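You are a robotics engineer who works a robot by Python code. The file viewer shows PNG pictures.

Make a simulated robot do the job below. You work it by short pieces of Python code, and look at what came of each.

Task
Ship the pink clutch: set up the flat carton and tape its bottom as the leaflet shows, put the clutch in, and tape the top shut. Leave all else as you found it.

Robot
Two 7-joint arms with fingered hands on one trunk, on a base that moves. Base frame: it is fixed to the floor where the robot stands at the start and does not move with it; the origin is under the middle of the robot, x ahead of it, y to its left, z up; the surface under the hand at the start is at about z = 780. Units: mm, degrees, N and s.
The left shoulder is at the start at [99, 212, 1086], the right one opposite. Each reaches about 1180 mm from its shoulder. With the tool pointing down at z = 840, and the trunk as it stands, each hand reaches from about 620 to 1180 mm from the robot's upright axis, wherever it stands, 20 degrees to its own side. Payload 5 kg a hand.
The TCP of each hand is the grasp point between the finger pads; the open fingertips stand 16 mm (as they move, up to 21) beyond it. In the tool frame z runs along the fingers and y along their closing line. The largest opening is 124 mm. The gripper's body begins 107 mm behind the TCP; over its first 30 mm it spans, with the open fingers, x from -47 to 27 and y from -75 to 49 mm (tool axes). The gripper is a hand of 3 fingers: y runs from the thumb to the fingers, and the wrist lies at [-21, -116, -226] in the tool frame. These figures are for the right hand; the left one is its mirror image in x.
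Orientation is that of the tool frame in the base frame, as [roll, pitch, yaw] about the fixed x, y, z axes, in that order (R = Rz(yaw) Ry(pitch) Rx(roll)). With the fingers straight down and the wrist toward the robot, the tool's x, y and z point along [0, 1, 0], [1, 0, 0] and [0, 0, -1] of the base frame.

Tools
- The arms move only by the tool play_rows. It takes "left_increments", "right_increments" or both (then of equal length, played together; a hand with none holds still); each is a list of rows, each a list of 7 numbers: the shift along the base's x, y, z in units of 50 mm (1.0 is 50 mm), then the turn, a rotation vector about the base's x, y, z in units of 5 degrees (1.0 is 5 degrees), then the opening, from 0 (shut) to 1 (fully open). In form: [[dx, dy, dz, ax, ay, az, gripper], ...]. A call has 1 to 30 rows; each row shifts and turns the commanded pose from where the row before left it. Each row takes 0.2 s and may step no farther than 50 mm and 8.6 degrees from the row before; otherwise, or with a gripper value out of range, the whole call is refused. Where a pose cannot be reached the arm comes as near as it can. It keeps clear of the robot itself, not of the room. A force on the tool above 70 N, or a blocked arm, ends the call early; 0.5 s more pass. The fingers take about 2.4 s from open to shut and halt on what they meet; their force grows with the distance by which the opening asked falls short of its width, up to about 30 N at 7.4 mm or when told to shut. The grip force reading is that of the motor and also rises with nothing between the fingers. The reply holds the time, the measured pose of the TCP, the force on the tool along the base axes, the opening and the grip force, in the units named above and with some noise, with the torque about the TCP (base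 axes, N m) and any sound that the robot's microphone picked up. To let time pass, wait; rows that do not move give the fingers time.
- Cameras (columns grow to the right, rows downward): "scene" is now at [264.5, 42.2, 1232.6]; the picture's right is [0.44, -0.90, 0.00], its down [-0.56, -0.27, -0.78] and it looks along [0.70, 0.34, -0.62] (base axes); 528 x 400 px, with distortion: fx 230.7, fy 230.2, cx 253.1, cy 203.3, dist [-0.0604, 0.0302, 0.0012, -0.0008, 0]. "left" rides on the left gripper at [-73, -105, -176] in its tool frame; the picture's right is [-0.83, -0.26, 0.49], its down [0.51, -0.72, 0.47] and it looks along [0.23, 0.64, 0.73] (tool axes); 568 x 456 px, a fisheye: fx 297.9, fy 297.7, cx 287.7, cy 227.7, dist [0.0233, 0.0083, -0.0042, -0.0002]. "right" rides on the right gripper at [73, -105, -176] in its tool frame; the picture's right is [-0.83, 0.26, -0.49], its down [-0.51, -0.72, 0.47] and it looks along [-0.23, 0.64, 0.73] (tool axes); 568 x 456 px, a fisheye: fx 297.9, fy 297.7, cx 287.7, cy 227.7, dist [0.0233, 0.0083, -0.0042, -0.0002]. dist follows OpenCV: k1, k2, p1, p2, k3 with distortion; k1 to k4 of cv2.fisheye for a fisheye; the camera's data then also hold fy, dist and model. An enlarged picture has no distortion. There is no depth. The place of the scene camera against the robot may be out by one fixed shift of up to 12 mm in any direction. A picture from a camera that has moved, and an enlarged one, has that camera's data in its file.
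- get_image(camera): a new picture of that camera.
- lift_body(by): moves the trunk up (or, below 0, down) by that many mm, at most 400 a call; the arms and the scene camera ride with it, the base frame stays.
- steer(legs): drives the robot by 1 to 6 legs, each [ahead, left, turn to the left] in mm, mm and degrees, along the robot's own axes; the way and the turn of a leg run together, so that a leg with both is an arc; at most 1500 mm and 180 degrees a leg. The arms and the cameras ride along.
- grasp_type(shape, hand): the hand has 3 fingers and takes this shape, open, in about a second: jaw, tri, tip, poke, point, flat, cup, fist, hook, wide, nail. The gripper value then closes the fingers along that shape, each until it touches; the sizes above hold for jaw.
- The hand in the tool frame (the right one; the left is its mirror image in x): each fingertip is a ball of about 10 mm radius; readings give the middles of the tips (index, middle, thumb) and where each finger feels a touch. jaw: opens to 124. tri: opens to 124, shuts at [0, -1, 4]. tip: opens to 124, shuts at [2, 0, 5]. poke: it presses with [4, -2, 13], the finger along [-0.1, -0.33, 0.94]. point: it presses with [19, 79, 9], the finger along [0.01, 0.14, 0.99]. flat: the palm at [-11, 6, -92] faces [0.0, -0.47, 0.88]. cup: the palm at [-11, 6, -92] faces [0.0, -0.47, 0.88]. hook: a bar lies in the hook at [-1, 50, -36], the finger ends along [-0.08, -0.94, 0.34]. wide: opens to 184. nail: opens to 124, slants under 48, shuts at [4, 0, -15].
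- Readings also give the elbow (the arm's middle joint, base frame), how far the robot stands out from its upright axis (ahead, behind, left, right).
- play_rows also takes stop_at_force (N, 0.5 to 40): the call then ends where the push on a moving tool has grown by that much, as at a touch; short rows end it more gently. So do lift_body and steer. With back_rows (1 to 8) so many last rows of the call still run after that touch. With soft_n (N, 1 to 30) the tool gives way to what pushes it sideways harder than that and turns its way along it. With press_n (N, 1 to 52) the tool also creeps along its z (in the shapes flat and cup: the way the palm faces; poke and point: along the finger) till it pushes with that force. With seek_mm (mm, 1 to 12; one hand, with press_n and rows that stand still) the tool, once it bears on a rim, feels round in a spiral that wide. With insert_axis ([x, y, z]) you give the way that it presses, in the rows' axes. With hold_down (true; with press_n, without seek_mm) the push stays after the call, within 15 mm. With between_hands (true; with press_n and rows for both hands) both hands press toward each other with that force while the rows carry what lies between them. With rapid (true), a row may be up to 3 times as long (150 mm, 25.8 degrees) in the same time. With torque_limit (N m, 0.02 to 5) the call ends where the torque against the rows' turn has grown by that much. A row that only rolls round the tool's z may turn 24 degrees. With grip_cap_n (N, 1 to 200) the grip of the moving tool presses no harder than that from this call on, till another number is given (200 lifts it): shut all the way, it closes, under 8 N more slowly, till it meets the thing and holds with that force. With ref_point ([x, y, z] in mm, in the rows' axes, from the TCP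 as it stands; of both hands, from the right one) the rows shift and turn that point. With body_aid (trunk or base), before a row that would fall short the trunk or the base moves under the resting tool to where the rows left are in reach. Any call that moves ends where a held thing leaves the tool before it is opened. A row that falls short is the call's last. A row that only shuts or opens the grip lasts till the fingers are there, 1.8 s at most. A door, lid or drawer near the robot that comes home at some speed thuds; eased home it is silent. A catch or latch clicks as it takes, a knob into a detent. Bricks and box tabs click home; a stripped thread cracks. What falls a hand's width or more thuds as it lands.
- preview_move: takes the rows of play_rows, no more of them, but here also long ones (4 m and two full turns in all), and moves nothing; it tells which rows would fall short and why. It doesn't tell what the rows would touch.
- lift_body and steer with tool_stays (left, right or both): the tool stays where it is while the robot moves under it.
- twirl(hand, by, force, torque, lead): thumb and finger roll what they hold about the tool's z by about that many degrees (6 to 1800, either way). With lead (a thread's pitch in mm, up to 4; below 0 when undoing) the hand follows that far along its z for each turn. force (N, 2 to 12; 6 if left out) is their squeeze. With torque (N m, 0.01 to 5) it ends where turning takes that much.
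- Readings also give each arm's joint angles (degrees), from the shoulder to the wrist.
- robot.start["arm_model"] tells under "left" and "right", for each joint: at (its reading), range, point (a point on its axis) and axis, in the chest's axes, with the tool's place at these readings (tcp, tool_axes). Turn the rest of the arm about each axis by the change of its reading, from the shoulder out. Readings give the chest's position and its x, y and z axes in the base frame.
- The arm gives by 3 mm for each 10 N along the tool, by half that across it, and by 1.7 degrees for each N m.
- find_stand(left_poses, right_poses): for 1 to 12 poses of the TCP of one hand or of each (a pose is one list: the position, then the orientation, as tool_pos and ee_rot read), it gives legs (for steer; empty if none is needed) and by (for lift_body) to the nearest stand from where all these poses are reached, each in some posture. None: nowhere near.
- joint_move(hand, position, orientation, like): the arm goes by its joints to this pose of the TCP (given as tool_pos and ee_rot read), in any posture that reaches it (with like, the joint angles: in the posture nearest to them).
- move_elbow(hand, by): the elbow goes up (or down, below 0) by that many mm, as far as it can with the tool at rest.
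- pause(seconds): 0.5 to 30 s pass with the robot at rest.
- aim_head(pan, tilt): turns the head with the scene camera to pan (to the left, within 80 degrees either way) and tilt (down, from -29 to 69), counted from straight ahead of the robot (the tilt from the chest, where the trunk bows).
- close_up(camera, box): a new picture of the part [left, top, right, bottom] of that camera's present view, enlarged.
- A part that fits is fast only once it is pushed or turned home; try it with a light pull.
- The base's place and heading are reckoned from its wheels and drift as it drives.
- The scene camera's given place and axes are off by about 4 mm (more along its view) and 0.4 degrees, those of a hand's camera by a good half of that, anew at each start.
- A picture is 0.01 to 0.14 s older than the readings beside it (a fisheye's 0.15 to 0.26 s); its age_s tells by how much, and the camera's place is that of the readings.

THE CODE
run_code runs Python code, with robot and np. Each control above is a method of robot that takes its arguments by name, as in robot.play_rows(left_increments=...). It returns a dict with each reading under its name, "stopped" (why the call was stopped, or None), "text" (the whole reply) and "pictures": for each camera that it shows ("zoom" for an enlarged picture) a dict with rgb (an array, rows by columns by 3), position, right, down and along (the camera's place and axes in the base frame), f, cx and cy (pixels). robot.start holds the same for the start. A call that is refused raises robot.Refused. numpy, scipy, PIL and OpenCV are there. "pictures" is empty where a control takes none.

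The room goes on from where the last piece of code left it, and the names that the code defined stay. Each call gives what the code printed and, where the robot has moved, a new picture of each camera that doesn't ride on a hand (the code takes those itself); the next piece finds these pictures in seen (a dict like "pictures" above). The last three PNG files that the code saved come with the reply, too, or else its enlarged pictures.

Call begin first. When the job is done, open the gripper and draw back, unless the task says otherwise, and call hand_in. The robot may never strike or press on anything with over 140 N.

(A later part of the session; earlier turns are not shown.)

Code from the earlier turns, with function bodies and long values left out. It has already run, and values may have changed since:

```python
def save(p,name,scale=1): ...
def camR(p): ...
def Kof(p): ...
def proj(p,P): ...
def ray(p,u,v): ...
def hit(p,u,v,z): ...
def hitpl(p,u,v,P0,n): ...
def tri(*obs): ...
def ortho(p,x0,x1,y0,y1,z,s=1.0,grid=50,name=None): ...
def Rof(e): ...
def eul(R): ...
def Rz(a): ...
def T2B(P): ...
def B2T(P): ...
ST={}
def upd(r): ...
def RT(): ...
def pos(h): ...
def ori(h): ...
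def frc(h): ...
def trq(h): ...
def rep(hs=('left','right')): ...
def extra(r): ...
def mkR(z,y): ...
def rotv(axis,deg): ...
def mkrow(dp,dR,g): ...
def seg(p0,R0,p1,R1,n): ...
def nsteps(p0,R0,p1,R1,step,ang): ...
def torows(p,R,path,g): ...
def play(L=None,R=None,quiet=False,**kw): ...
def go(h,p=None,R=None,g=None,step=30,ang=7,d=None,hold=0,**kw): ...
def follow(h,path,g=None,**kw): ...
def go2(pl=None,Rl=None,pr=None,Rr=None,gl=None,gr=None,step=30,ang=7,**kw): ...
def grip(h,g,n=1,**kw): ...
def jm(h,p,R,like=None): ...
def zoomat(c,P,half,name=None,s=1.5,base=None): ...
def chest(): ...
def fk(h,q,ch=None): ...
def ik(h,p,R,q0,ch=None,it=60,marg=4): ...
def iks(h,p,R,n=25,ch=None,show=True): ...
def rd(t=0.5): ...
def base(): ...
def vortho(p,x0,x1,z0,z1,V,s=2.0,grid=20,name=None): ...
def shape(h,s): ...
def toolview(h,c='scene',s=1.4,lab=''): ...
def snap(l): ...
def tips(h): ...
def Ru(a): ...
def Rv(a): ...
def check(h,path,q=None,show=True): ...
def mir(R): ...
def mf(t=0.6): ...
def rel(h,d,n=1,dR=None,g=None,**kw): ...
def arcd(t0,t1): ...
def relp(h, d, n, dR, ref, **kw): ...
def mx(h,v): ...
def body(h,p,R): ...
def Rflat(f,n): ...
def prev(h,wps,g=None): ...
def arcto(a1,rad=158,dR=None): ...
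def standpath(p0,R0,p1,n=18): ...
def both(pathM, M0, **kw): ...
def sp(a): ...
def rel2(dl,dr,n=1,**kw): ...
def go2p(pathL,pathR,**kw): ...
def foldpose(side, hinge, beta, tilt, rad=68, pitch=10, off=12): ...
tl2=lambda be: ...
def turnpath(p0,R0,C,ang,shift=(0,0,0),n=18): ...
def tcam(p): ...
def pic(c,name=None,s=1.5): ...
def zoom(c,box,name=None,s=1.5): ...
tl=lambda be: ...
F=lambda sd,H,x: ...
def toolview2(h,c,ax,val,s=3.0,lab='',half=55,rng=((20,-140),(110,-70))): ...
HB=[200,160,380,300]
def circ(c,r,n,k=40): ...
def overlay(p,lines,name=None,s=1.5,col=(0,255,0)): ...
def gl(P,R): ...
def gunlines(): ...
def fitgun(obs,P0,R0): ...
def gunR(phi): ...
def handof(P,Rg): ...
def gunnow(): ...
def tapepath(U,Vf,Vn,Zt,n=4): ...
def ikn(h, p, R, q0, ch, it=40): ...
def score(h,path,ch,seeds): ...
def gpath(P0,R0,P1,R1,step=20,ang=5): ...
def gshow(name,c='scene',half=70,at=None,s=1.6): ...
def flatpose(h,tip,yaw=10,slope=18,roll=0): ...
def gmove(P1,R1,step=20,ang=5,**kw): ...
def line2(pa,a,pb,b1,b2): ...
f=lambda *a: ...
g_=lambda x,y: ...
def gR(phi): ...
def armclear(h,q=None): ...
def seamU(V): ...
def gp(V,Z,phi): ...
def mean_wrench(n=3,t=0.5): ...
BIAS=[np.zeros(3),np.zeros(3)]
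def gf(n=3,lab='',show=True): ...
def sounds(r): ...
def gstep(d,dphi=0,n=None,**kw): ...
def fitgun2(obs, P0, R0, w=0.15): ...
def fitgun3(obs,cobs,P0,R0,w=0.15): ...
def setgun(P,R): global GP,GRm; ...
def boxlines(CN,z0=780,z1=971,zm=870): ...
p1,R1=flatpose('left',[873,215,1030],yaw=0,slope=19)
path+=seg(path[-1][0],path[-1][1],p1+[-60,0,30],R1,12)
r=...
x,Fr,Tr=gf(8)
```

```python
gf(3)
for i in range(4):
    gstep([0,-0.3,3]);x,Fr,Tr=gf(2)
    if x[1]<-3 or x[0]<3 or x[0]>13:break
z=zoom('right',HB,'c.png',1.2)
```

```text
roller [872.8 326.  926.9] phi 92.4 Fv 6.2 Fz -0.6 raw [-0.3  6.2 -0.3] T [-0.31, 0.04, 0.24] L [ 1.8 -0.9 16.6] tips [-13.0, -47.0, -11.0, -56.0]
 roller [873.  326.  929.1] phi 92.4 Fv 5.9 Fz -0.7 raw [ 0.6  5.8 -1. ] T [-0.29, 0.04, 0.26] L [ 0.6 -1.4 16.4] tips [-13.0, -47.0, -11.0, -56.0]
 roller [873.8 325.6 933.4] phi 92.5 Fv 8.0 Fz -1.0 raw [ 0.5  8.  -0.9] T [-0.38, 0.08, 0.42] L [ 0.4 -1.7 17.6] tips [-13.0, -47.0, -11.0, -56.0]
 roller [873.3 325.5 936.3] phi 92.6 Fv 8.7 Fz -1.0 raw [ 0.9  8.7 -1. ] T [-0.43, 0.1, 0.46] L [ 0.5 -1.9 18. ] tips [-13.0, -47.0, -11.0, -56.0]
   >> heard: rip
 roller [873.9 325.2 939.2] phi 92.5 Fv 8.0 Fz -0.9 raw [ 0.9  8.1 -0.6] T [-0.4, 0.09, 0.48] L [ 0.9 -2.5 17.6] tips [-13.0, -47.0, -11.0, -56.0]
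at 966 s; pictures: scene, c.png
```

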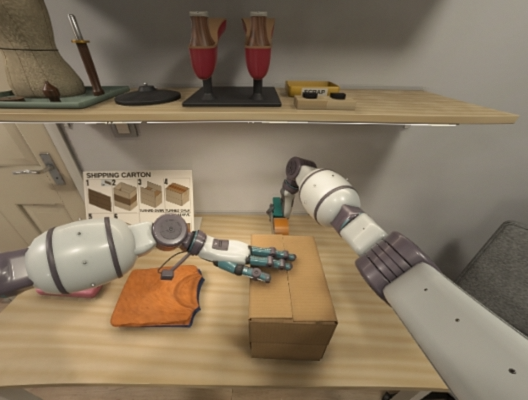

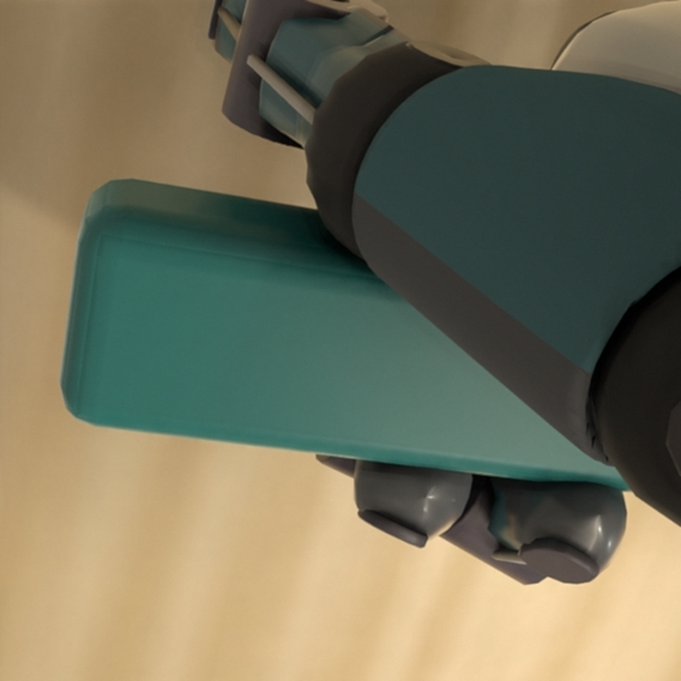

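```python
x=gf(1,show=False)[0]
for i in range(6):
    dv=np.clip((x[0]-8)/3.0,-0.7,0.7)
    gstep([0,dv,4]);x,Fr,Tr=gf(2)
    if x[1]<-3 or x[0]<3 or x[0]>13 or gunnow()[0][2]>960:break
z=zoom('right',HB,'c.png',1.2)
P,R=gunnow();z=zoomat('scene',P,35);overlay(z,gl(P,R),'a.png',1.6)
```

```text
roller [872.7 325.7 942.4] phi 92.6 Fv 6.9 Fz -0.9 raw [ 1.   6.9 -1. ] T [-0.34, 0.09, 0.38] L [ 0.2 -1.8 17.6] tips [-13.0, -47.0, -11.0, -56.0]
 roller [873.6 326.  946.8] phi 92.6 Fv 7.4 Fz -0.8 raw [ 0.9  7.5 -0.6] T [-0.39, 0.08, 0.42] L [ 0.  -2.3 17.6] tips [-13.0, -47.0, -11.0, -56.0]
 roller [873.2 325.5 950.8] phi 92.6 Fv 7.4 Fz -0.9 raw [ 0.8  7.3 -1.1] T [-0.38, 0.11, 0.41] L [ 0.1 -2.2 15.9] tips [-13.0, -47.0, -11.0, -56.0]
 roller [872.6 324.2 954.9] phi 92.8 Fv 8.5 Fz -1.1 raw [ 1.3  8.6 -0.8] T [-0.41, 0.07, 0.48] L [ 0.5 -2.7 17.4] tips [-13.0, -47.0, -11.0, -56.0]
 roller [872.5 323.8 959.8] phi 92.7 Fv 8.3 Fz -1.0 raw [ 0.7  8.3 -0.9] T [-0.41, 0.09, 0.47] L [ 1.4 -1.9 17.5] tips [-13.0, -47.0, -11.0, -56.0]
   >> heard: rip
 roller [873.6 324.9 962.5] phi 92.7 Fv 8.4 Fz -1.1 raw [ 0.4  8.4 -0.9] T [-0.38, 0.09, 0.43] L [ 0.5 -2.4 17. ] tips [-13.0, -47.0, -11.0, -56.0]
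at 978 s; pictures: scene, c.png, a.png
```

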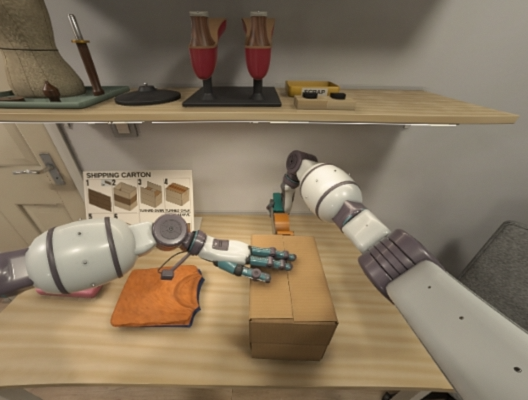

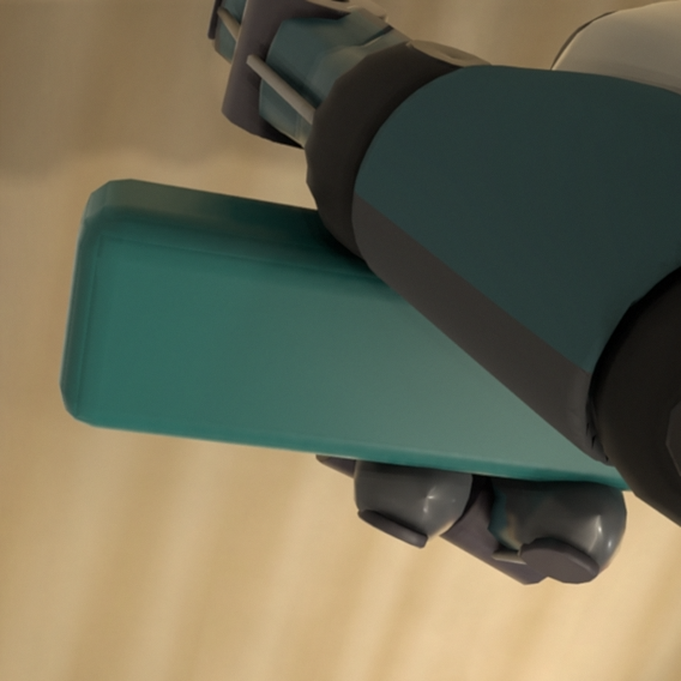

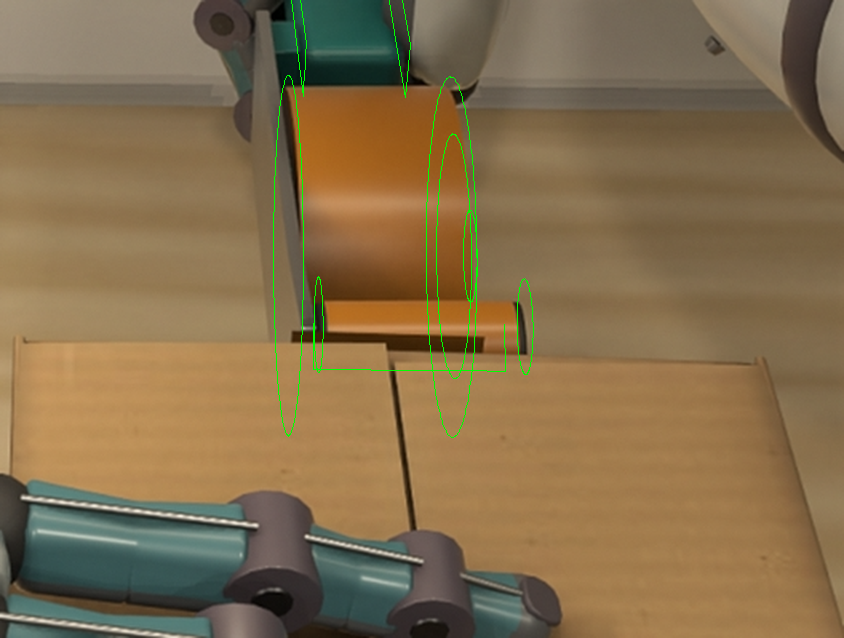

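```python
print('far seam',hit(z,390/1.6,350/1.6,973),'flap corners',hit(z,22/1.6,342/1.6,973),hit(z,758/1.6,364/1.6,973))
z3=zoomat('scene',[862,70,973],45,'b.png',1.6)
q=np.array(ST['right_joint angles']);ch=chest()
for V,Z,phi in ((323,975,80),(320,983,60),(315,987,40),(311,988,25),(290,988,15),(250,988,5),(200,988,0),(120,988,-5),(55,988,-12),(42,984,-40),(37,974,-62),(37,924,-62)):
    p,R_=gp(V,Z,phi);q,e,m,pts=ikn('right',p,R_,q,ch);G=gR(phi)
    print(V,Z,phi,'e%.0f m%.0f'%(e,m),'butt',(np.array([868,V,Z])+G@[-24.5,-291.5,0]).round(),'cam',(p+R_@[73,-105,-176]).round(),'wr',pts[5].round(),'elb',pts[3].round(),'thumb',(p+R_@[65,60,-53]).round(),q.round())
```

```text
far seam [862.7 304.7 973. ] flap corners [772.9 308.3 973. ] [951.4 299.  973. ]
323 975 80 e0 m34 butt [ 878.  614. 1001.] cam [ 941.  586. 1127.] wr [ 940.  482. 1154.] elb [1106.   79. 1078.] thumb [910. 603. 924.] [ 86.  18. -45.  60.  63. -81. 138.]
320 983 60 e0 m35 butt [ 877.  585. 1108.] cam [ 939.  515. 1217.] wr [ 938.  409. 1207.] elb [1102.   44. 1015.] thumb [ 910.  600. 1032.] [ 77.  16. -29.  79.  43. -80. 136.]
315 987 40 e0 m31 butt [ 875.  521. 1195.] cam [ 935.  418. 1274.] wr [ 935.  322. 1228.] elb [1044.    1.  943.] thumb [ 909.  562. 1129.] [ 66.   8. -15.  96.  26. -78. 126.]
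311 988 25 e0 m28 butt [ 873.  456. 1242.] cam [ 932.  336. 1293.] wr [ 932.  255. 1223.] elb [1022.  -38.  903.] thumb [ 907.  513. 1189.] [ 59.   5. -11. 108.  21. -71. 119.]
290 988 15 e0 m27 butt [ 871.  389. 1263.] cam [ 930.  262. 1293.] wr [ 930.  194. 1210.] elb [1017.  -79.  872.] thumb [ 905.  454. 1221.] [ 53.   5. -11. 117.  18. -65. 116.]
250 988 5 e0 m16 butt [ 870.  300. 1276.] cam [ 927.  169. 1284.] wr [ 928.  117. 1191.] elb [1015. -138.  839.] thumb [ 903.  370. 1246.] [ 45.   5. -11. 128.  15. -59. 113.]
200 988 0 e0 m7 butt [ 869.  224. 1280.] cam [ 926.   94. 1276.] wr [ 927.   50. 1178.] elb [1014. -192.  817.] thumb [ 901.  298. 1256.] [ 38.   4. -12. 137.  13. -57. 112.]
120 988 -5 e68 m0 butt [ 868.  119. 1281.] cam [ 923.  -11. 1266.] wr [ 920.  -19. 1142.] elb [1013. -281.  797.] thumb [ 899.  194. 1264.] [ 27.   5. -14. 144.   9. -53. 110.]
55 988 -12 e216 m0 butt [ 867.   18. 1278.] cam [ 921. -109. 1248.] wr [ 909.  -78. 1048.] elb [1020. -430.  802.] thumb [ 896.   95. 1271.] [ 10.   6. -16. 144.   7. -40. 104.]
42 984 -40 e139 m0 butt [ 862. -127. 1223.] cam [ 917. -225. 1138.] wr [ 919. -183.  962.] elb [1130. -562.  872.] thumb [ 891.  -56. 1253.] [ -9.  20. -22. 144.  11.  13.  85.]
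37 974 -62 e0 m2 butt [ 859. -209. 1132.] cam [ 915. -268. 1017.] wr [ 920. -203.  933.] elb [1213. -534.  897.] thumb [ 888. -154. 1187.] [ -7.  31. -30. 142.   7.  47.  74.]
37 924 -62 e0 m9 butt [ 859. -209. 1082.] cam [ 915. -268.  967.] wr [ 920. -203.  883.] elb [1232. -517.  901.] thumb [ 888. -154. 1137.] [ -5.  34. -33. 135.  10.  54.  70.]
at 978 s; pictures: b.png
```

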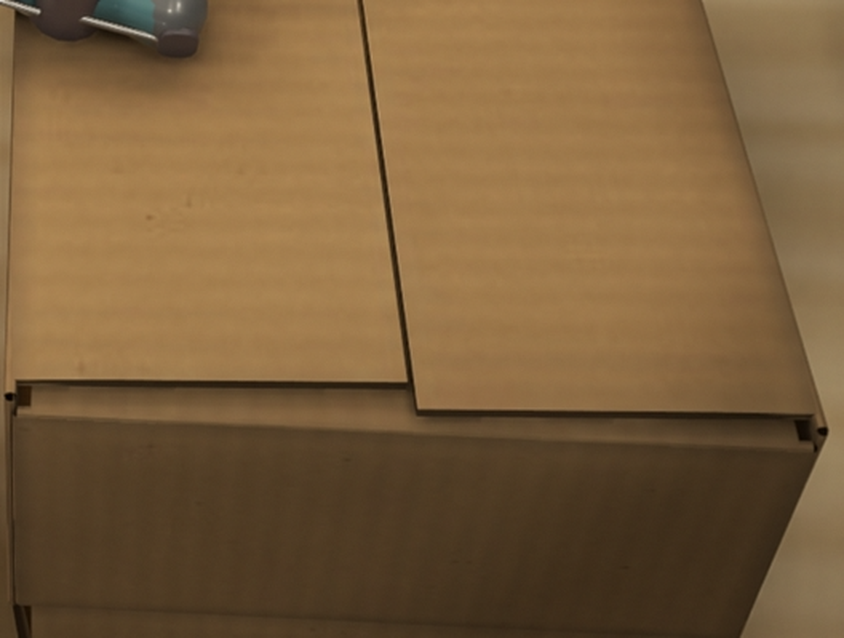

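```python
pl,Rl=pos('left'),ori('left');C=pl+Rl@[-73,-105,-176]
A=Rl@np.array([[-0.83,-0.26,0.49],[0.51,-0.72,0.47],[0.23,0.64,0.73]]).T
def cube(C,A,x,y,z0,z1):
    c=[np.array([a,b,d]) for d in (z0,z1) for a,b in ((-x,-y),(x,-y),(x,y),(-x,y))]
    E=[(0,1),(1,2),(2,3),(3,0),(4,5),(5,6),(6,7),(7,4),(0,4),(1,5),(2,6),(3,7)]
    return [np.array([C+A@c[i],C+A@c[j]]) for i,j in E]
z=zoomat('scene',C,35);overlay(z,cube(C,A,14,14,-20,0),'a.png',1.6)
z=zoomat('scene',[935,340,1290],50);overlay(z,[[[800,315,1297],[1100,315,1297]],[[800,340,1285],[1100,340,1285]],[[800,355,1285],[1100,355,1285]]],'b.png',1.6)
for phi in (40,30,20,10,0):
    p,R_=gp(328,945,phi);Ar=R_@np.array([[-0.83,0.26,-0.49],[-0.51,-0.72,0.47],[-0.23,0.64,0.73]]).T
    X=np.vstack(cube(p+R_@[73,-105,-176],Ar,14,14,-20,0));print(phi,X.min(0).round(),X.max(0).round())
```

```text
40 [ 920.  404. 1221.] [ 959.  447. 1258.]
30 [ 918.  352. 1234.] [ 957.  394. 1271.]
20 [ 916.  299. 1239.] [ 955.  339. 1273.]
10 [ 914.  246. 1232.] [ 953.  283. 1268.]
0 [ 912.  197. 1217.] [ 951.  229. 1253.]
at 978 s; pictures: a.png, b.png
```

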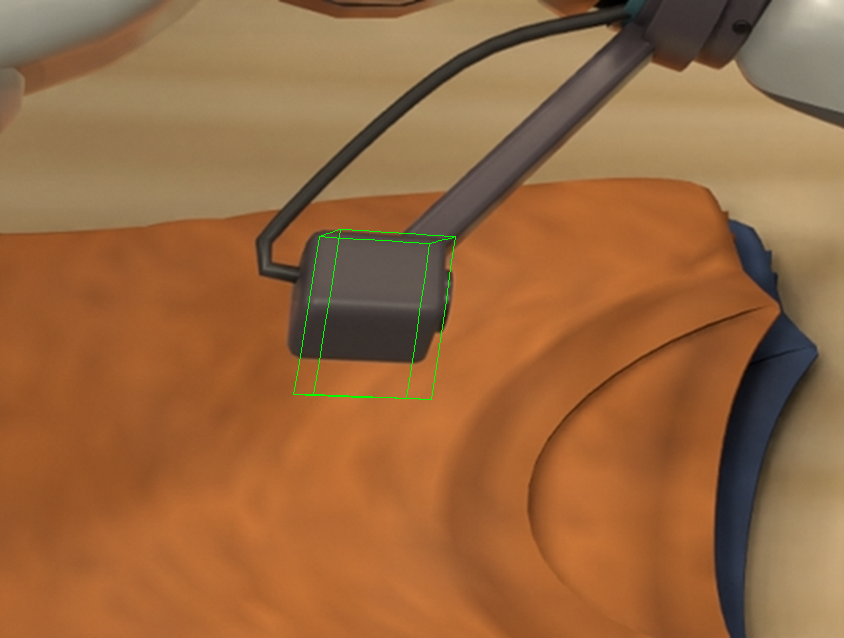

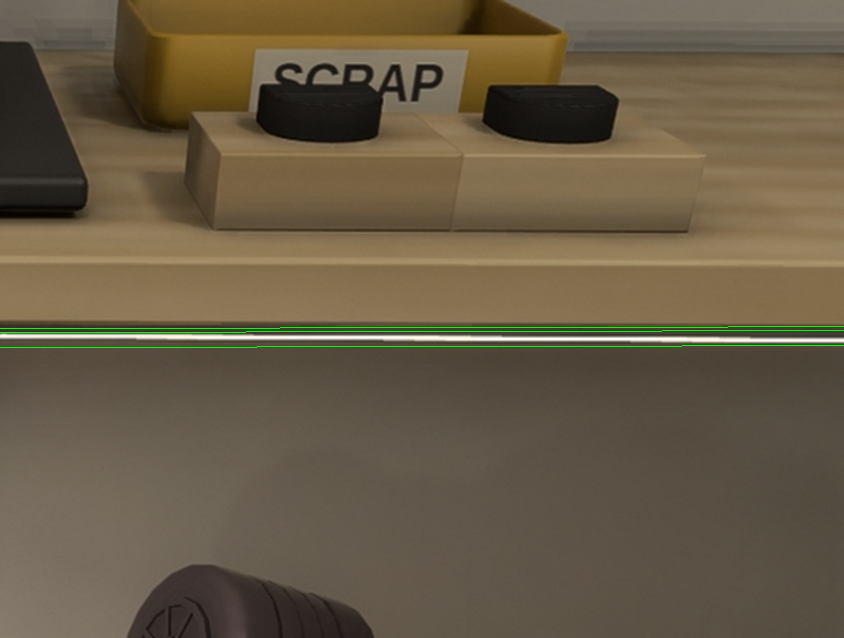

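```python
x=gf(1,show=False)[0]
for i in range(5):
    dv=np.clip((x[0]-7.5)/3.0,-0.7,0.7)
    gstep([-0.7,dv,3]);x,Fr,Tr=gf(2)
    if x[1]<-2.2 or x[1]>0.6 or x[0]<3 or x[0]>13:break
P,R=gunnow();z=zoomat('scene',P,25,'a.png',1.6)
```

```text
roller [872.3 324.2 967.2] phi 92.7 Fv 6.5 Fz -0.6 raw [ 0.7  6.5 -0.5] T [-0.37, 0.07, 0.38] L [ 0.9 -2.5 17.1] tips [-13.0, -47.0, -11.0, -56.0]
 roller [870.5 323.6 969.9] phi 92.7 Fv 7.1 Fz -0.9 raw [ 0.3  7.1 -1. ] T [-0.36, 0.06, 0.38] L [ 1.1 -2.8 17.2] tips [-13.0, -47.0, -11.0, -56.0]
 roller [870.2 322.9 972.3] phi 92.4 Fv 7.3 Fz -1.1 raw [ 0.3  7.3 -0.9] T [-0.3, 0.1, 0.41] L [-0.1 -2.4 15.8] tips [-13.0, -47.0, -11.0, -56.0]
 roller [868.9 324.7 976.8] phi 92.8 Fv 3.0 Fz 0.9 raw [0.6 2.8 0.4] T [-0.46, 0.02, 0.24] L [ 1.  -2.4 16.7] tips [-13.0, -47.0, -11.0, -56.0]
at 985 s; pictures: scene, a.png
```

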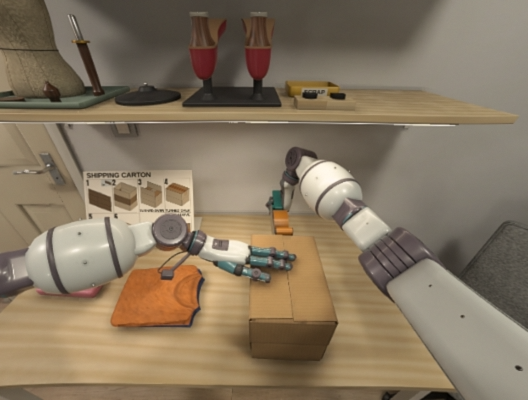

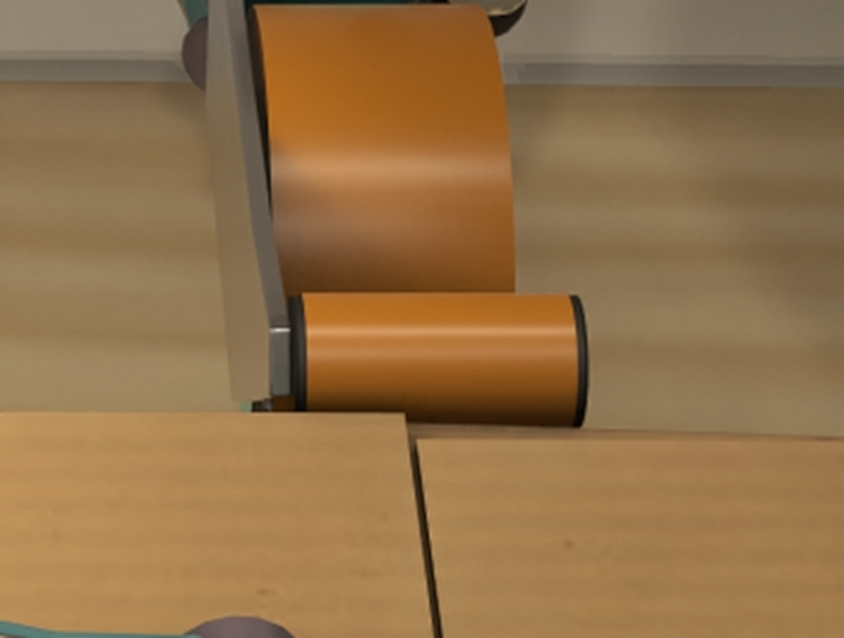

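```python
gstep([0,5,-2]);gf(2)
gstep([0,0,-15]);gf(2)
gstep([-2,0,-15]);gf(2)
z=zoomat('scene',[868,320,970],25,'a.png',1.2)
for i in range(3):
    r=gstep([0,0,0],-14,stop_at_force=None) if False else gstep([0,0,0],-14)
    gf(2);print('   ',r['stopped'],'cam',(pos('right')+ori('right')@[73,-105,-176]).round(),B2T(ST['right_elbow']).round())
z=zoomat('scene',[868,320,1020],60,'b.png',1.4)
```

```text
roller [867.7 326.6 971. ] phi 92.1 Fv 0.3 Fz -0.0 raw [0.1 0.5 0.6] T [0.0, 0.04, 0.0] L [ 0.7 -2.  15.9] tips [-13.0, -47.0, -11.0, -56.0]
 roller [866.9 327.3 956.6] phi 92.1 Fv 0.0 Fz 0.0 raw [-0.3  0.   0.1] T [-0.01, -0.0, 0.01] L [ 0.9 -1.9 16.1] tips [-13.0, -47.0, -11.0, -56.0]
 roller [866.5 326.7 941.1] phi 92.1 Fv 0.1 Fz -0.0 raw [-0.2  0.  -0.1] T [-0.01, 0.03, 0.0] L [ 0.2 -2.3 16.7] tips [-13.0, -47.0, -11.0, -56.0]
 roller [864.9 327.1 939.3] phi 78.1 Fv -0.1 Fz -0.0 raw [ 0.  -0.1 -0.7] T [-0.01, 0.04, 0.0] L [ 0.4 -1.6 17.3] tips [-13.0, -47.0, -11.0, -56.0]
    None cam [ 936.  585. 1101.] [1101.   73. 1066.]
 roller [865.9 327.5 941.1] phi 64.0 Fv -0.4 Fz 0.0 raw [ 0.1 -0.4 -0. ] T [-0.03, 0.03, 0.05] L [ 1.5 -1.3 17.1] tips [-13.0, -47.0, -11.0, -56.0]
    None cam [ 937.  538. 1160.] [1138.   54. 1048.]
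 roller [865.1 326.4 941. ] phi 50.1 Fv -0.1 Fz 0.1 raw [ 0.7 -0.2  0.4] T [-0.01, 0.04, 0.03] L [ 0.6 -1.7 16.7] tips [-13.0, -47.0, -11.0, -56.0]
    None cam [ 932.  478. 1205.] [1170.   30. 1038.]
at 1001 s; pictures: scene, a.png, b.png
```

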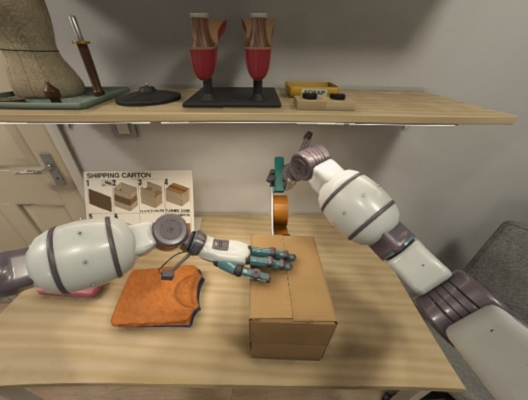

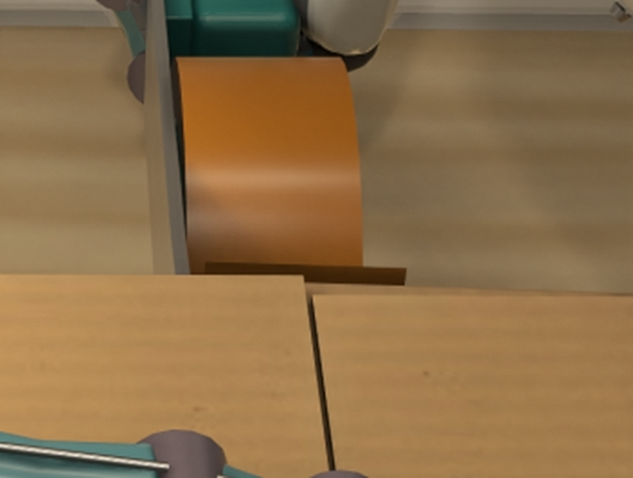

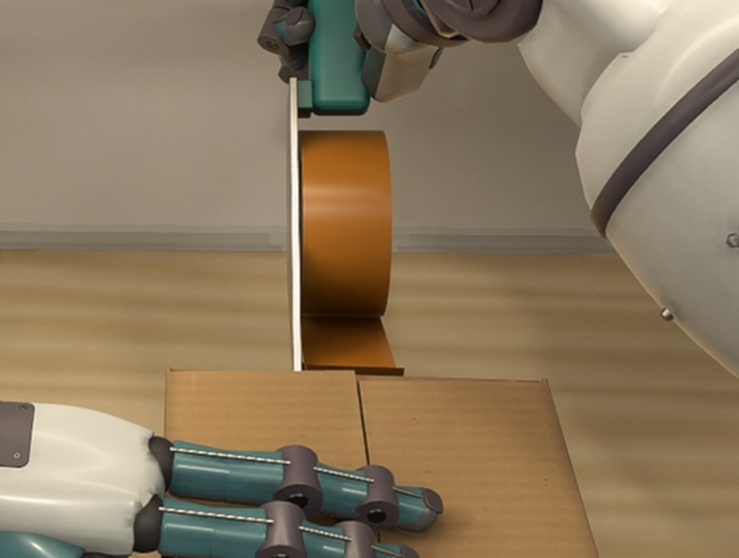

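```python
for i in range(4):
    r=gstep([0,0,0],-10,stop_at_force=4)
    gf(1);print('   ',r['stopped'],'cam',(pos('right')+ori('right')@[73,-105,-176]).round(),B2T(ST['right_elbow']).round(),ST['right_joint angles'])
    if r['stopped']:break
z=zoomat('scene',[868,320,1020],60,'b.png',1.4)
```

```text
>> heard: snap
 roller [864.7 327.1 940.8] phi 40.3 Fv 0.5 Fz 0.3 raw [0.  0.5 0.2] T [0.01, 0.06, 0.0] L [ 1.  -0.9 17. ] tips [-13.0, -47.0, -11.0, -56.0]
    None cam [ 930.  432. 1228.] [1190.   13. 1026.] [75.3, 28.0, -43.1, 92.8, 38.7, -59.5, 146.8]
 roller [867.2 329.  940. ] phi 29.9 Fv -0.2 Fz -0.2 raw [ 0.  -0.2 -0.2] T [0.01, 0.03, -0.01] L [ 1.9 -1.8 17. ] tips [-13.0, -47.0, -11.0, -56.0]
    None cam [ 932.  380. 1241.] [1201.  -10. 1010.] [71.7, 30.0, -41.6, 100.4, 30.0, -54.8, 149.4]
 roller [865.7 327.1 940.3] phi 19.8 Fv -0.0 Fz -0.1 raw [ 0.7  0.  -0.1] T [0.02, 0.03, -0.01] L [ 2.  -0.4 16.6] tips [-13.0, -47.0, -11.0, -56.0]
    None cam [ 927.  325. 1247.] [1207.  -38.  983.] [66.5, 30.3, -38.8, 106.9, 20.4, -50.4, 149.9]
 roller [864.4 325.9 941.2] phi 9.9 Fv 0.1 Fz -0.2 raw [ 0.3 -0.2 -0. ] T [0.06, 0.03, -0.01] L [ 0.5 -1.3 16.9] tips [-13.0, -47.0, -11.0, -56.0]
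    None cam [ 924.  271. 1243.] [1196.  -70.  944.] [59.5, 28.6, -34.0, 112.6, 10.8, -45.4, 147.8]
at 1011 s; pictures: scene, b.png
```

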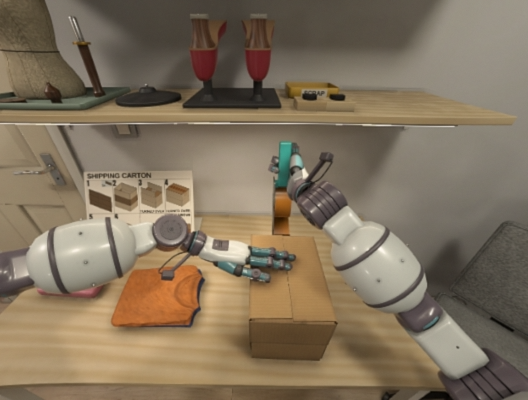

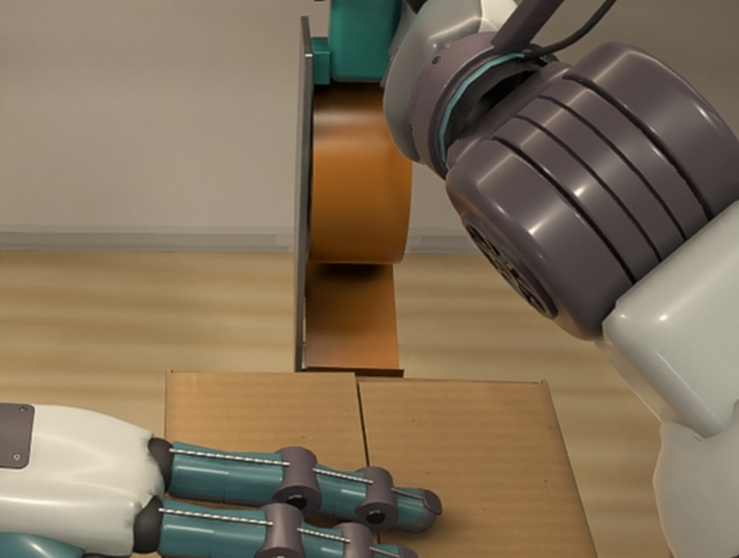

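```python
gstep([0,8,0])
r=upd(robot.steer(legs=[[-120,0,0]],tool_stays='both'));extra(r);print(r['stopped'],base(),tips('left'),frc('left'),gunnow()[0])
r=rel('left',[0,0,2],1,quiet=True);rd(0.5);print(RT().T@np.array(ST['left_mean force']))
z=zoomat('scene',[866,180,900],80,'a.png',1.2)
r=rel('left',[0,-15,0],5,quiet=True);rd(0.5);print(tips('left'),RT().T@np.array(ST['left_mean force']))
z=zoomat('scene',[866,180,900],80,'b.png',1.2)
```

```text
>> left_touch: [[-17.2, 113.2, -25.3], [14.5, 128.1, -16.8], -]
   >> right_touch: [[10.9, -9.9, -51.6], [-11.9, -7.4, -61.0], [31.0, -5.6, -81.7]]
None [ 770.  -521.5   89.5] [[865.9 182.3 981.9]
 [879.1 212.7 981.3]
 [808.  146.8 986.3]] [ 1.1 -0.7 15. ] [865.9 333.7 941.3]
[ 0.9 -1.1  7.2]
[[866.  168.4 988.3]
 [879.5 199.8 987.3]
 [807.7 133.8 989. ]] [-0.5  0.4  3.4]
at 1019 s; pictures: scene, a.png, b.png
```

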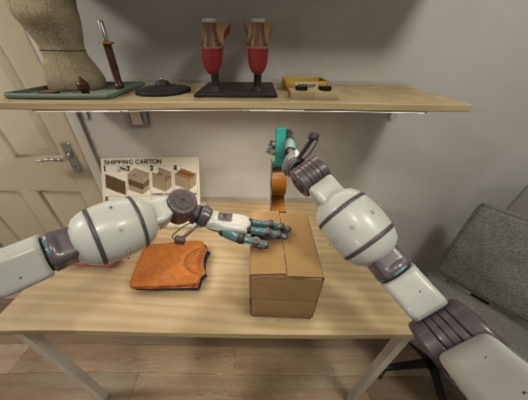

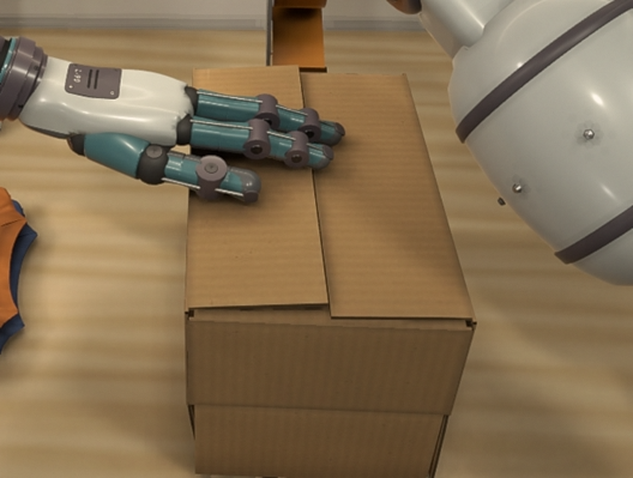

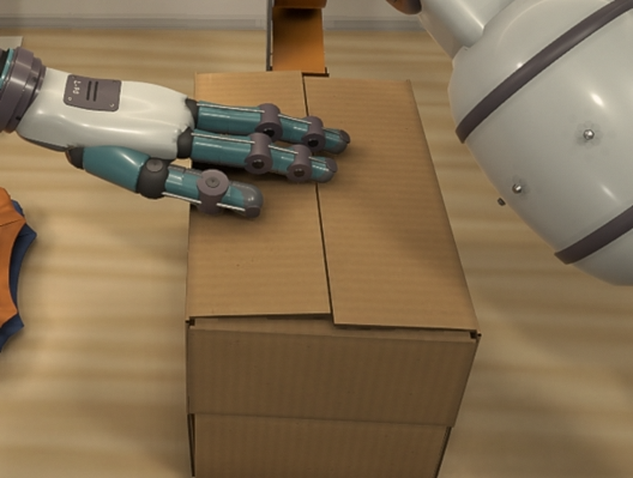

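```python
r=rel('left',[0,0,-4],2,quiet=True);rd(0.5);print(tips('left')[1],RT().T@np.array(ST['left_mean force']))
r=rel('left',[0,-50,0],12,quiet=True);rd(0.5);print(tips('left')[1],RT().T@np.array(ST['left_mean force']))
z=zoomat('scene',[866,130,900],80,'b.png',1.4)
```

```text
[878.1 199.9 981.3] [ 1.1 -0.3  4.5]
[878.9 150.6 982.2] [0.1 1.8 5. ]
at 1024 s; pictures: scene, b.png
```

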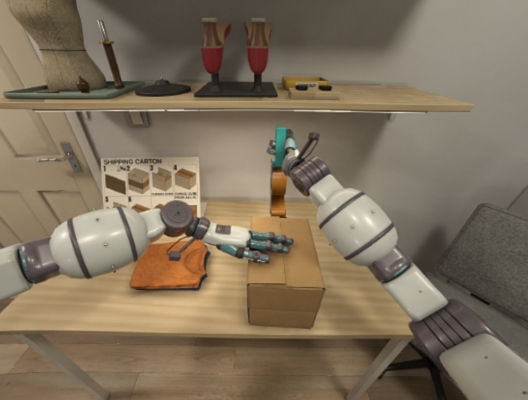

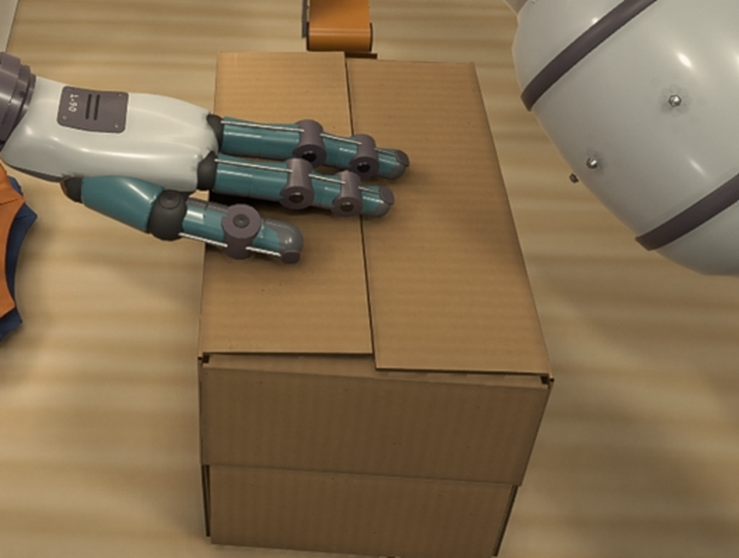

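```python
def H(z,s,pts,h): return np.array([hit(z,(u+0.5)/s-0.5,(v+0.5)/s-0.5,h)[:2] for u,v in pts])
def quad(c):
    a=np.degrees(np.arctan2(*((c[1]-c[0])+(c[2]-c[3]))[::-1]));b=np.degrees(np.arctan2(*((c[3]-c[0])+(c[2]-c[1]))[::-1]))
    print(c.round(1).tolist(),'short dir %.1f long dir %.1f skew %.1f'%(a,b,b-a-90),'len',np.linalg.norm(c[1]-c[0]).round(),np.linalg.norm(c[3]-c[0]).round())
c=H(z,1.4,[(198,361),(553,382),(476,63),(217,53)],971);quad(c)
```

```text
[[759.6, 18.1], [941.1, 4.0], [955.3, 262.3], [769.8, 275.6]] short dir -4.2 long dir 87.3 skew 1.5 len 182.0 258.0
at 1024 s; pictures: none, as the robot has not moved
```

```python
def lf():
    rd(0.5);F=RT().T@np.array(ST['left_mean force']);print('   left tips',tips('left').round().tolist(),F);return F
r=rel('left',[0,0,-3],1,quiet=True);lf()
r=rel('left',[0,-40,0],10,quiet=True);lf()
z=zoomat('scene',[860,90,900],85,'b.png',1.4)
```

```text
left tips [[865.0, 121.0, 982.0], [878.0, 151.0, 982.0], [808.0, 81.0, 985.0]] [0.9 1.8 7.2]
   left tips [[865.0, 80.0, 982.0], [877.0, 109.0, 982.0], [808.0, 45.0, 985.0]] [-0.1  2.5  7.4]
at 1028 s; pictures: scene, b.png
```

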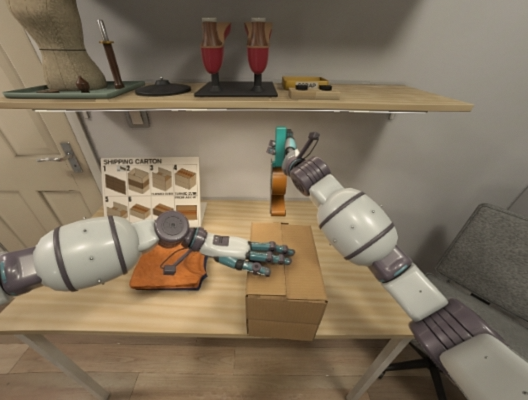

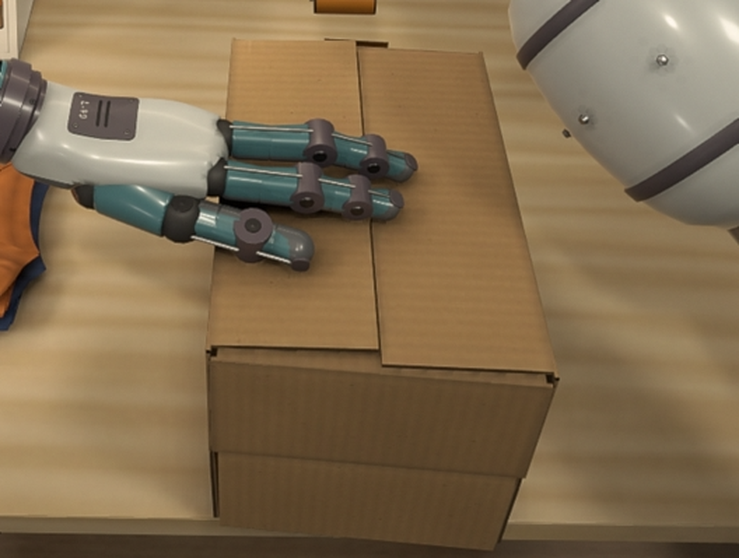

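```python
c=H(z,1.4,[(206,355),(559,381),(484,53),(232,39)],971);quad(c)
r=rel('left',[0,0,36],5,quiet=True);lf()
r=rel('left',[4,48,0],4,quiet=True);lf()
r=rel('left',[0,0,-44],12,stop_at_force=9,quiet=True);print(r['stopped']);lf()
z=zoomat('scene',[860,90,900],85,'b.png',1.4)
```

```text
[[756.8, -11.8], [938.5, -28.2], [955.5, 229.5], [771.2, 247.1]] short dir -5.3 long dir 86.5 skew 1.8 len 182.0 259.0
   left tips [[865.0, 77.0, 1012.0], [878.0, 109.0, 1009.0], [808.0, 43.0, 1016.0]] [0.  0.  0.1]
   left tips [[868.0, 126.0, 1012.0], [881.0, 158.0, 1010.0], [810.0, 92.0, 1015.0]] [-0.2  0.   0.4]
stopped in row 12 (left hand): the force on the tool changed by as much as was asked; the commanded pose now lies on the row's line, as far along as the tool got
   left tips [[868.0, 124.0, 984.0], [882.0, 154.0, 986.0], [813.0, 88.0, 988.0]] [ 0.4 -0.1  4.3]
at 1036 s; pictures: scene, b.png
```

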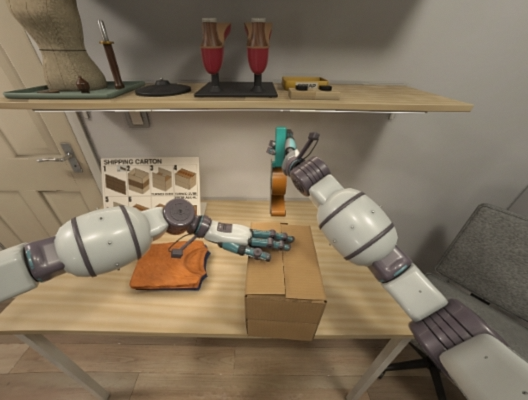

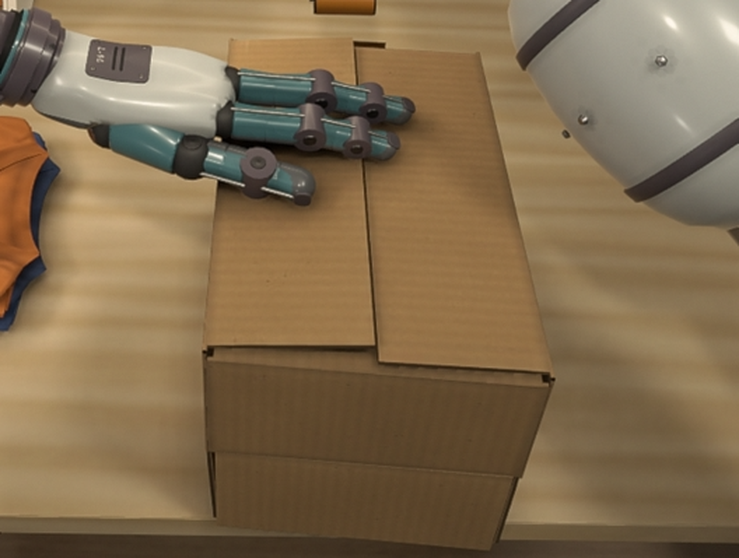

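```python
r=rel('left',[0,0,-5],2,quiet=True);lf()
r=rel('left',[0,-48,0],14,quiet=True);lf()
z=zoomat('scene',[855,50,900],88,'b.png',1.4)
```

```text
left tips [[868.0, 127.0, 982.0], [881.0, 157.0, 982.0], [811.0, 92.0, 986.0]] [ 0.8 -0.5  8.8]
   left tips [[867.0, 82.0, 980.0], [880.0, 113.0, 981.0], [811.0, 46.0, 984.0]] [-0.1  3.1  9. ]
at 1041 s; pictures: scene, b.png
```

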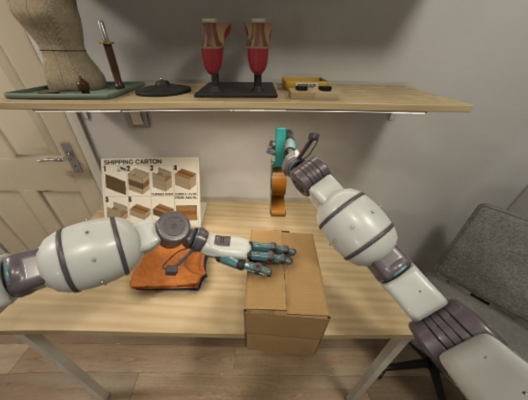

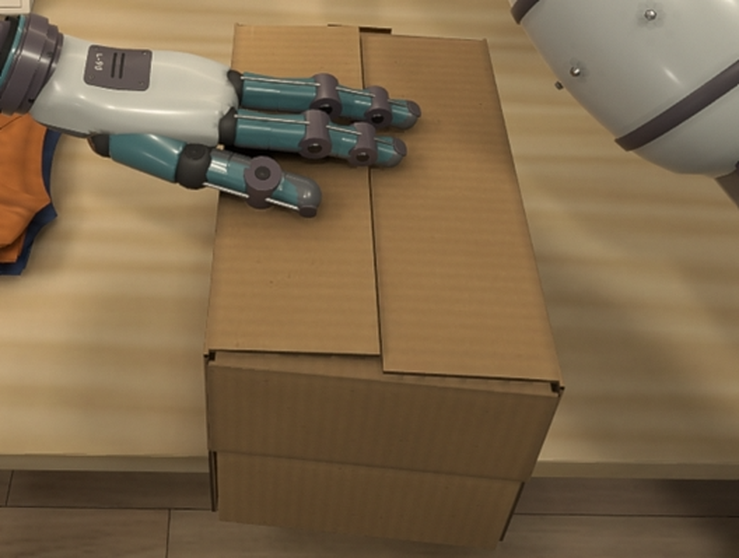

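```python
c=H(z,1.4,[(205,358),(564,389),(488,39),(234,25)],971);quad(c);CN=c
sm=H(z,1.4,[(382,364),(361,32)],974);print(sm)
SN=np.r_[(c[0]+c[1])/2];SF=np.r_[(c[2]+c[3])/2];print(SN,SF)
def seamU(V): return SN[0]+(V-SN[1])*(SF[0]-SN[0])/(SF[1]-SN[1])
YAW=-4.6
def camcube(p,R_):
    Ar=R_@np.array([[-0.83,0.26,-0.49],[-0.51,-0.72,0.47],[-0.23,0.64,0.73]]).T
    return np.vstack(cube(p+R_@[73,-105,-176],Ar,12,12,-24,0))
def shelfgap(X):
    g=[]
    for lo,hi in (([0,315,1297],[1300,650,1320]),([0,340,1285],[1300,355,1297])):
        g.append(np.linalg.norm(X-np.clip(X,lo,hi),axis=1).min())
    return min(g)
Ve=SF[1]+6;Vn=SN[1]+6
ch=chest()
for dV in (0,-100,-200):
  q=np.array(ST['right_joint angles']);cc=(ch[0]+[0,dV,0],ch[1]);print('dV',dV)
  for V,Z,phi in ((Ve+12,925,90),(Ve+12,973,85),(Ve+11,979,60),(Ve+9,983,45),(Ve+7,985,35),(Ve+4,987,20),(Ve,988,8),(Ve-60,988,0),(Ve-150,988,0),(Vn,988,-8),(Vn-8,984,-45),(Vn-12,974,-80),(Vn-12,924,-85),(Vn-12,924,-45)):
    p,R_=gp(V,Z,phi);q,e,m,pts=ikn('right',p,R_,q,cc);G=gR(phi)
    bt=np.array([seamU(V),V,Z])+np.array([[-24.5,-291.5,0],[-44.5,-291.5,0]])@G.T
    print('  ',round(V),Z,phi,'e%.0f m%.0f'%(e,m),'cam gap %.0f butt gap %.0f'%(shelfgap(camcube(p,R_)),shelfgap(bt)),'elb',pts[3].round(),q.round())
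```

```text
[[754.2, -45.6], [935.2, -63.5], [954.3, 194.4], [769.4, 211.3]] short dir -5.4 long dir 86.2 skew 1.6 len 182.0 257.0
[[844.8 -51.3]
 [862.1 199.5]]
[844.7 -54.5] [861.9 202.9]
dV 0
   221 925 90 e0 m34 cam gap 240 butt gap 396 elb [1047.  -25. 1093.] [ 89.  11. -47.  38.  67. -80. 132.]
   221 973 85 e0 m35 cam gap 168 butt gap 323 elb [1082.  -27. 1104.] [ 90.  15. -49.  49.  67. -80. 137.]
   220 979 60 e0 m35 cam gap 55 butt gap 193 elb [1093.  -69. 1026.] [ 78.  15. -30.  75.  42. -78. 137.]
   218 983 45 e0 m30 cam gap 1 butt gap 125 elb [1034. -102.  964.] [ 69.   7. -15.  88.  26. -78. 127.]
   216 985 35 e0 m27 cam gap 15 butt gap 87 elb [1013. -125.  936.] [ 65.   4. -11.  97.  20. -75. 123.]
   213 987 20 e0 m26 cam gap 96 butt gap 33 elb [1005. -165.  900.] [ 58.   3. -11. 107.  16. -66. 118.]
   209 988 8 e0 m26 cam gap 166 butt gap 34 elb [1003. -204.  872.] [ 52.   3. -11. 115.  14. -57. 114.]
   149 988 0 e0 m17 cam gap 269 butt gap 123 elb [1001. -271.  836.] [ 44.   3. -12. 127.  10. -53. 113.]
   59 988 0 e0 m5 cam gap 359 butt gap 212 elb [ 996. -330.  815.] [ 36.   3. -14. 139.   6. -57. 114.]
   -49 988 -8 e158 m0 cam gap 508 butt gap 360 elb [ 994. -485.  796.] [ 17.   3. -20. 144.  -2. -48. 110.]
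   -57 984 -45 e66 m0 cam gap 671 butt gap 551 elb [1086. -666.  852.] [ -6.  15. -25. 144.   0.  17.  88.]
   -61 974 -80 e0 m15 cam gap 769 butt gap 693 elb [1175. -619.  864.] [ -1.  26. -32. 129.  -6.  65.  72.]
   -61 924 -85 e0 m25 cam gap 803 butt gap 727 elb [1196. -582.  863.] [  4.  29. -38. 119.  -4.  76.  65.]
   -61 924 -45 e0 m2 cam gap 694 butt gap 566 elb [1167. -639.  869.] [ -3.  25. -31. 142.  24.  29.  65.]
dV -100
   221 925 90 e79 m15 cam gap 240 butt gap 396 elb [ 980. -101. 1149.] [ 96.   3. -46.  17.  64. -76. 122.]
   221 973 85 e52 m15 cam gap 168 butt gap 323 elb [ 981.  -94. 1180.] [100.   3. -47.  17.  65. -75. 122.]
   220 979 60 e0 m34 cam gap 55 butt gap 193 elb [1055. -114. 1125.] [ 92.  11. -40.  47.  52. -65. 129.]
   218 983 45 e0 m32 cam gap 1 butt gap 125 elb [1046. -147. 1047.] [ 81.   9. -23.  66.  33. -66. 126.]
   216 985 35 e0 m28 cam gap 15 butt gap 87 elb [1016. -172. 1000.] [ 75.   5. -14.  77.  24. -65. 120.]
   213 987 20 e0 m26 cam gap 96 butt gap 33 elb [1006. -211.  951.] [ 67.   3. -12.  90.  19. -57. 116.]
   209 988 8 e0 m26 cam gap 166 butt gap 34 elb [1003. -247.  915.] [ 61.   3. -11.  98.  17. -49. 112.]
   149 988 0 e0 m26 cam gap 269 butt gap 123 elb [1001. -308.  869.] [ 52.   3. -12. 112.  13. -46. 111.]
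   59 988 0 e0 m18 cam gap 359 butt gap 212 elb [ 997. -364.  839.] [ 44.   3. -13. 126.   9. -52. 113.]
   -49 988 -8 e0 m2 cam gap 508 butt gap 360 elb [ 993. -476.  803.] [ 30.   3. -17. 142.   3. -48. 111.]
   -57 984 -45 e0 m4 cam gap 671 butt gap 551 elb [1070. -651.  812.] [  9.  12. -22. 140.   7.  11.  89.]
   -61 974 -80 e0 m22 cam gap 769 butt gap 693 elb [1160. -630.  834.] [ 12.  24. -32. 122.  -0.  62.  75.]
   -61 924 -85 e0 m32 cam gap 803 butt gap 727 elb [1174. -607.  837.] [ 15.  26. -36. 112.  -0.  73.  70.]
   -61 924 -45 e0 m9 cam gap 694 butt gap 566 elb [1136. -651.  829.] [  9.  21. -28. 135.  28.  23.  69.]
dV -200
   221 925 90 e183 m15 cam gap 240 butt gap 396 elb [ 972. -201. 1149.] [ 96.   2. -49.  17.  62. -74. 123.]
   221 973 85 e166 m15 cam gap 168 butt gap 323 elb [ 977. -194. 1177.] [ 99.   2. -50.  17.  63. -74. 122.]
   220 979 60 e70 m15 cam gap 55 butt gap 193 elb [ 974. -189. 1207.] [103.   2. -51.  17.  66. -55. 116.]
   218 983 45 e0 m27 cam gap 1 butt gap 125 elb [1012. -192. 1194.] [101.   6. -47.  29.  60. -46. 117.]
   216 985 35 e0 m32 cam gap 15 butt gap 87 elb [1042. -215. 1117.] [ 91.   9. -33.  50.  40. -47. 122.]
   213 987 20 e0 m28 cam gap 96 butt gap 33 elb [1016. -255. 1027.] [ 79.   5. -17.  68.  25. -46. 115.]
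   209 988 8 e0 m26 cam gap 166 butt gap 34 elb [1004. -290.  975.] [ 71.   3. -13.  79.  21. -40. 109.]
   149 988 0 e0 m26 cam gap 269 butt gap 123 elb [1000. -348.  914.] [ 61.   3. -12.  96.  17. -39. 108.]
   59 988 0 e0 m26 cam gap 359 butt gap 212 elb [ 997. -402.  873.] [ 53.   3. -12. 111.  13. -46. 111.]
   -49 988 -8 e0 m15 cam gap 508 butt gap 360 elb [ 993. -502.  823.] [ 39.   2. -14. 129.   7. -43. 110.]
   -57 984 -45 e0 m14 cam gap 671 butt gap 551 elb [1066. -648.  803.] [ 22.  12. -21. 130.  13.  10.  88.]
   -61 974 -80 e0 m32 cam gap 769 butt gap 693 elb [1149. -637.  826.] [ 24.  23. -32. 112.   5.  61.  77.]
   -61 924 -85 e0 m41 cam gap 803 butt gap 727 elb [1156. -622.  830.] [ 26.  24. -37. 103.   4.  73.  73.]
   -61 924 -45 e0 m19 cam gap 694 butt gap 566 elb [1124. -655.  817.] [ 21.  19. -27. 125.  32.  21.  70.]
at 1041 s; pictures: none, as the robot has not moved
```

```python
for dr in (0,15,25,35,45):
    for lead in (0,10):
        g=[]
        for th in range(0,91,3):
            V=Ve-dr+12*np.cos(np.radians(th));Z=975+12*np.sin(np.radians(th));phi=90-th-lead*np.sin(np.radians(2*th))
            p,R_=gp(V,Z,phi);X=camcube(p,R_);X=np.vstack([np.linspace(X[i],X[i+1],5) for i in range(0,24,2)]);g.append((shelfgap(X),phi))
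        print(dr,lead,'min gap %.0f at phi %.0f'%min(g))
```

```text
0 0 min gap 0 at phi 45
0 10 min gap 1 at phi 44
15 0 min gap 5 at phi 48
15 10 min gap 6 at phi 48
25 0 min gap 10 at phi 45
25 10 min gap 11 at phi 44
35 0 min gap 14 at phi 51
35 10 min gap 15 at phi 51
45 0 min gap 18 at phi 48
45 10 min gap 19 at phi 48
at 1041 s; pictures: none, as the robot has not moved
```

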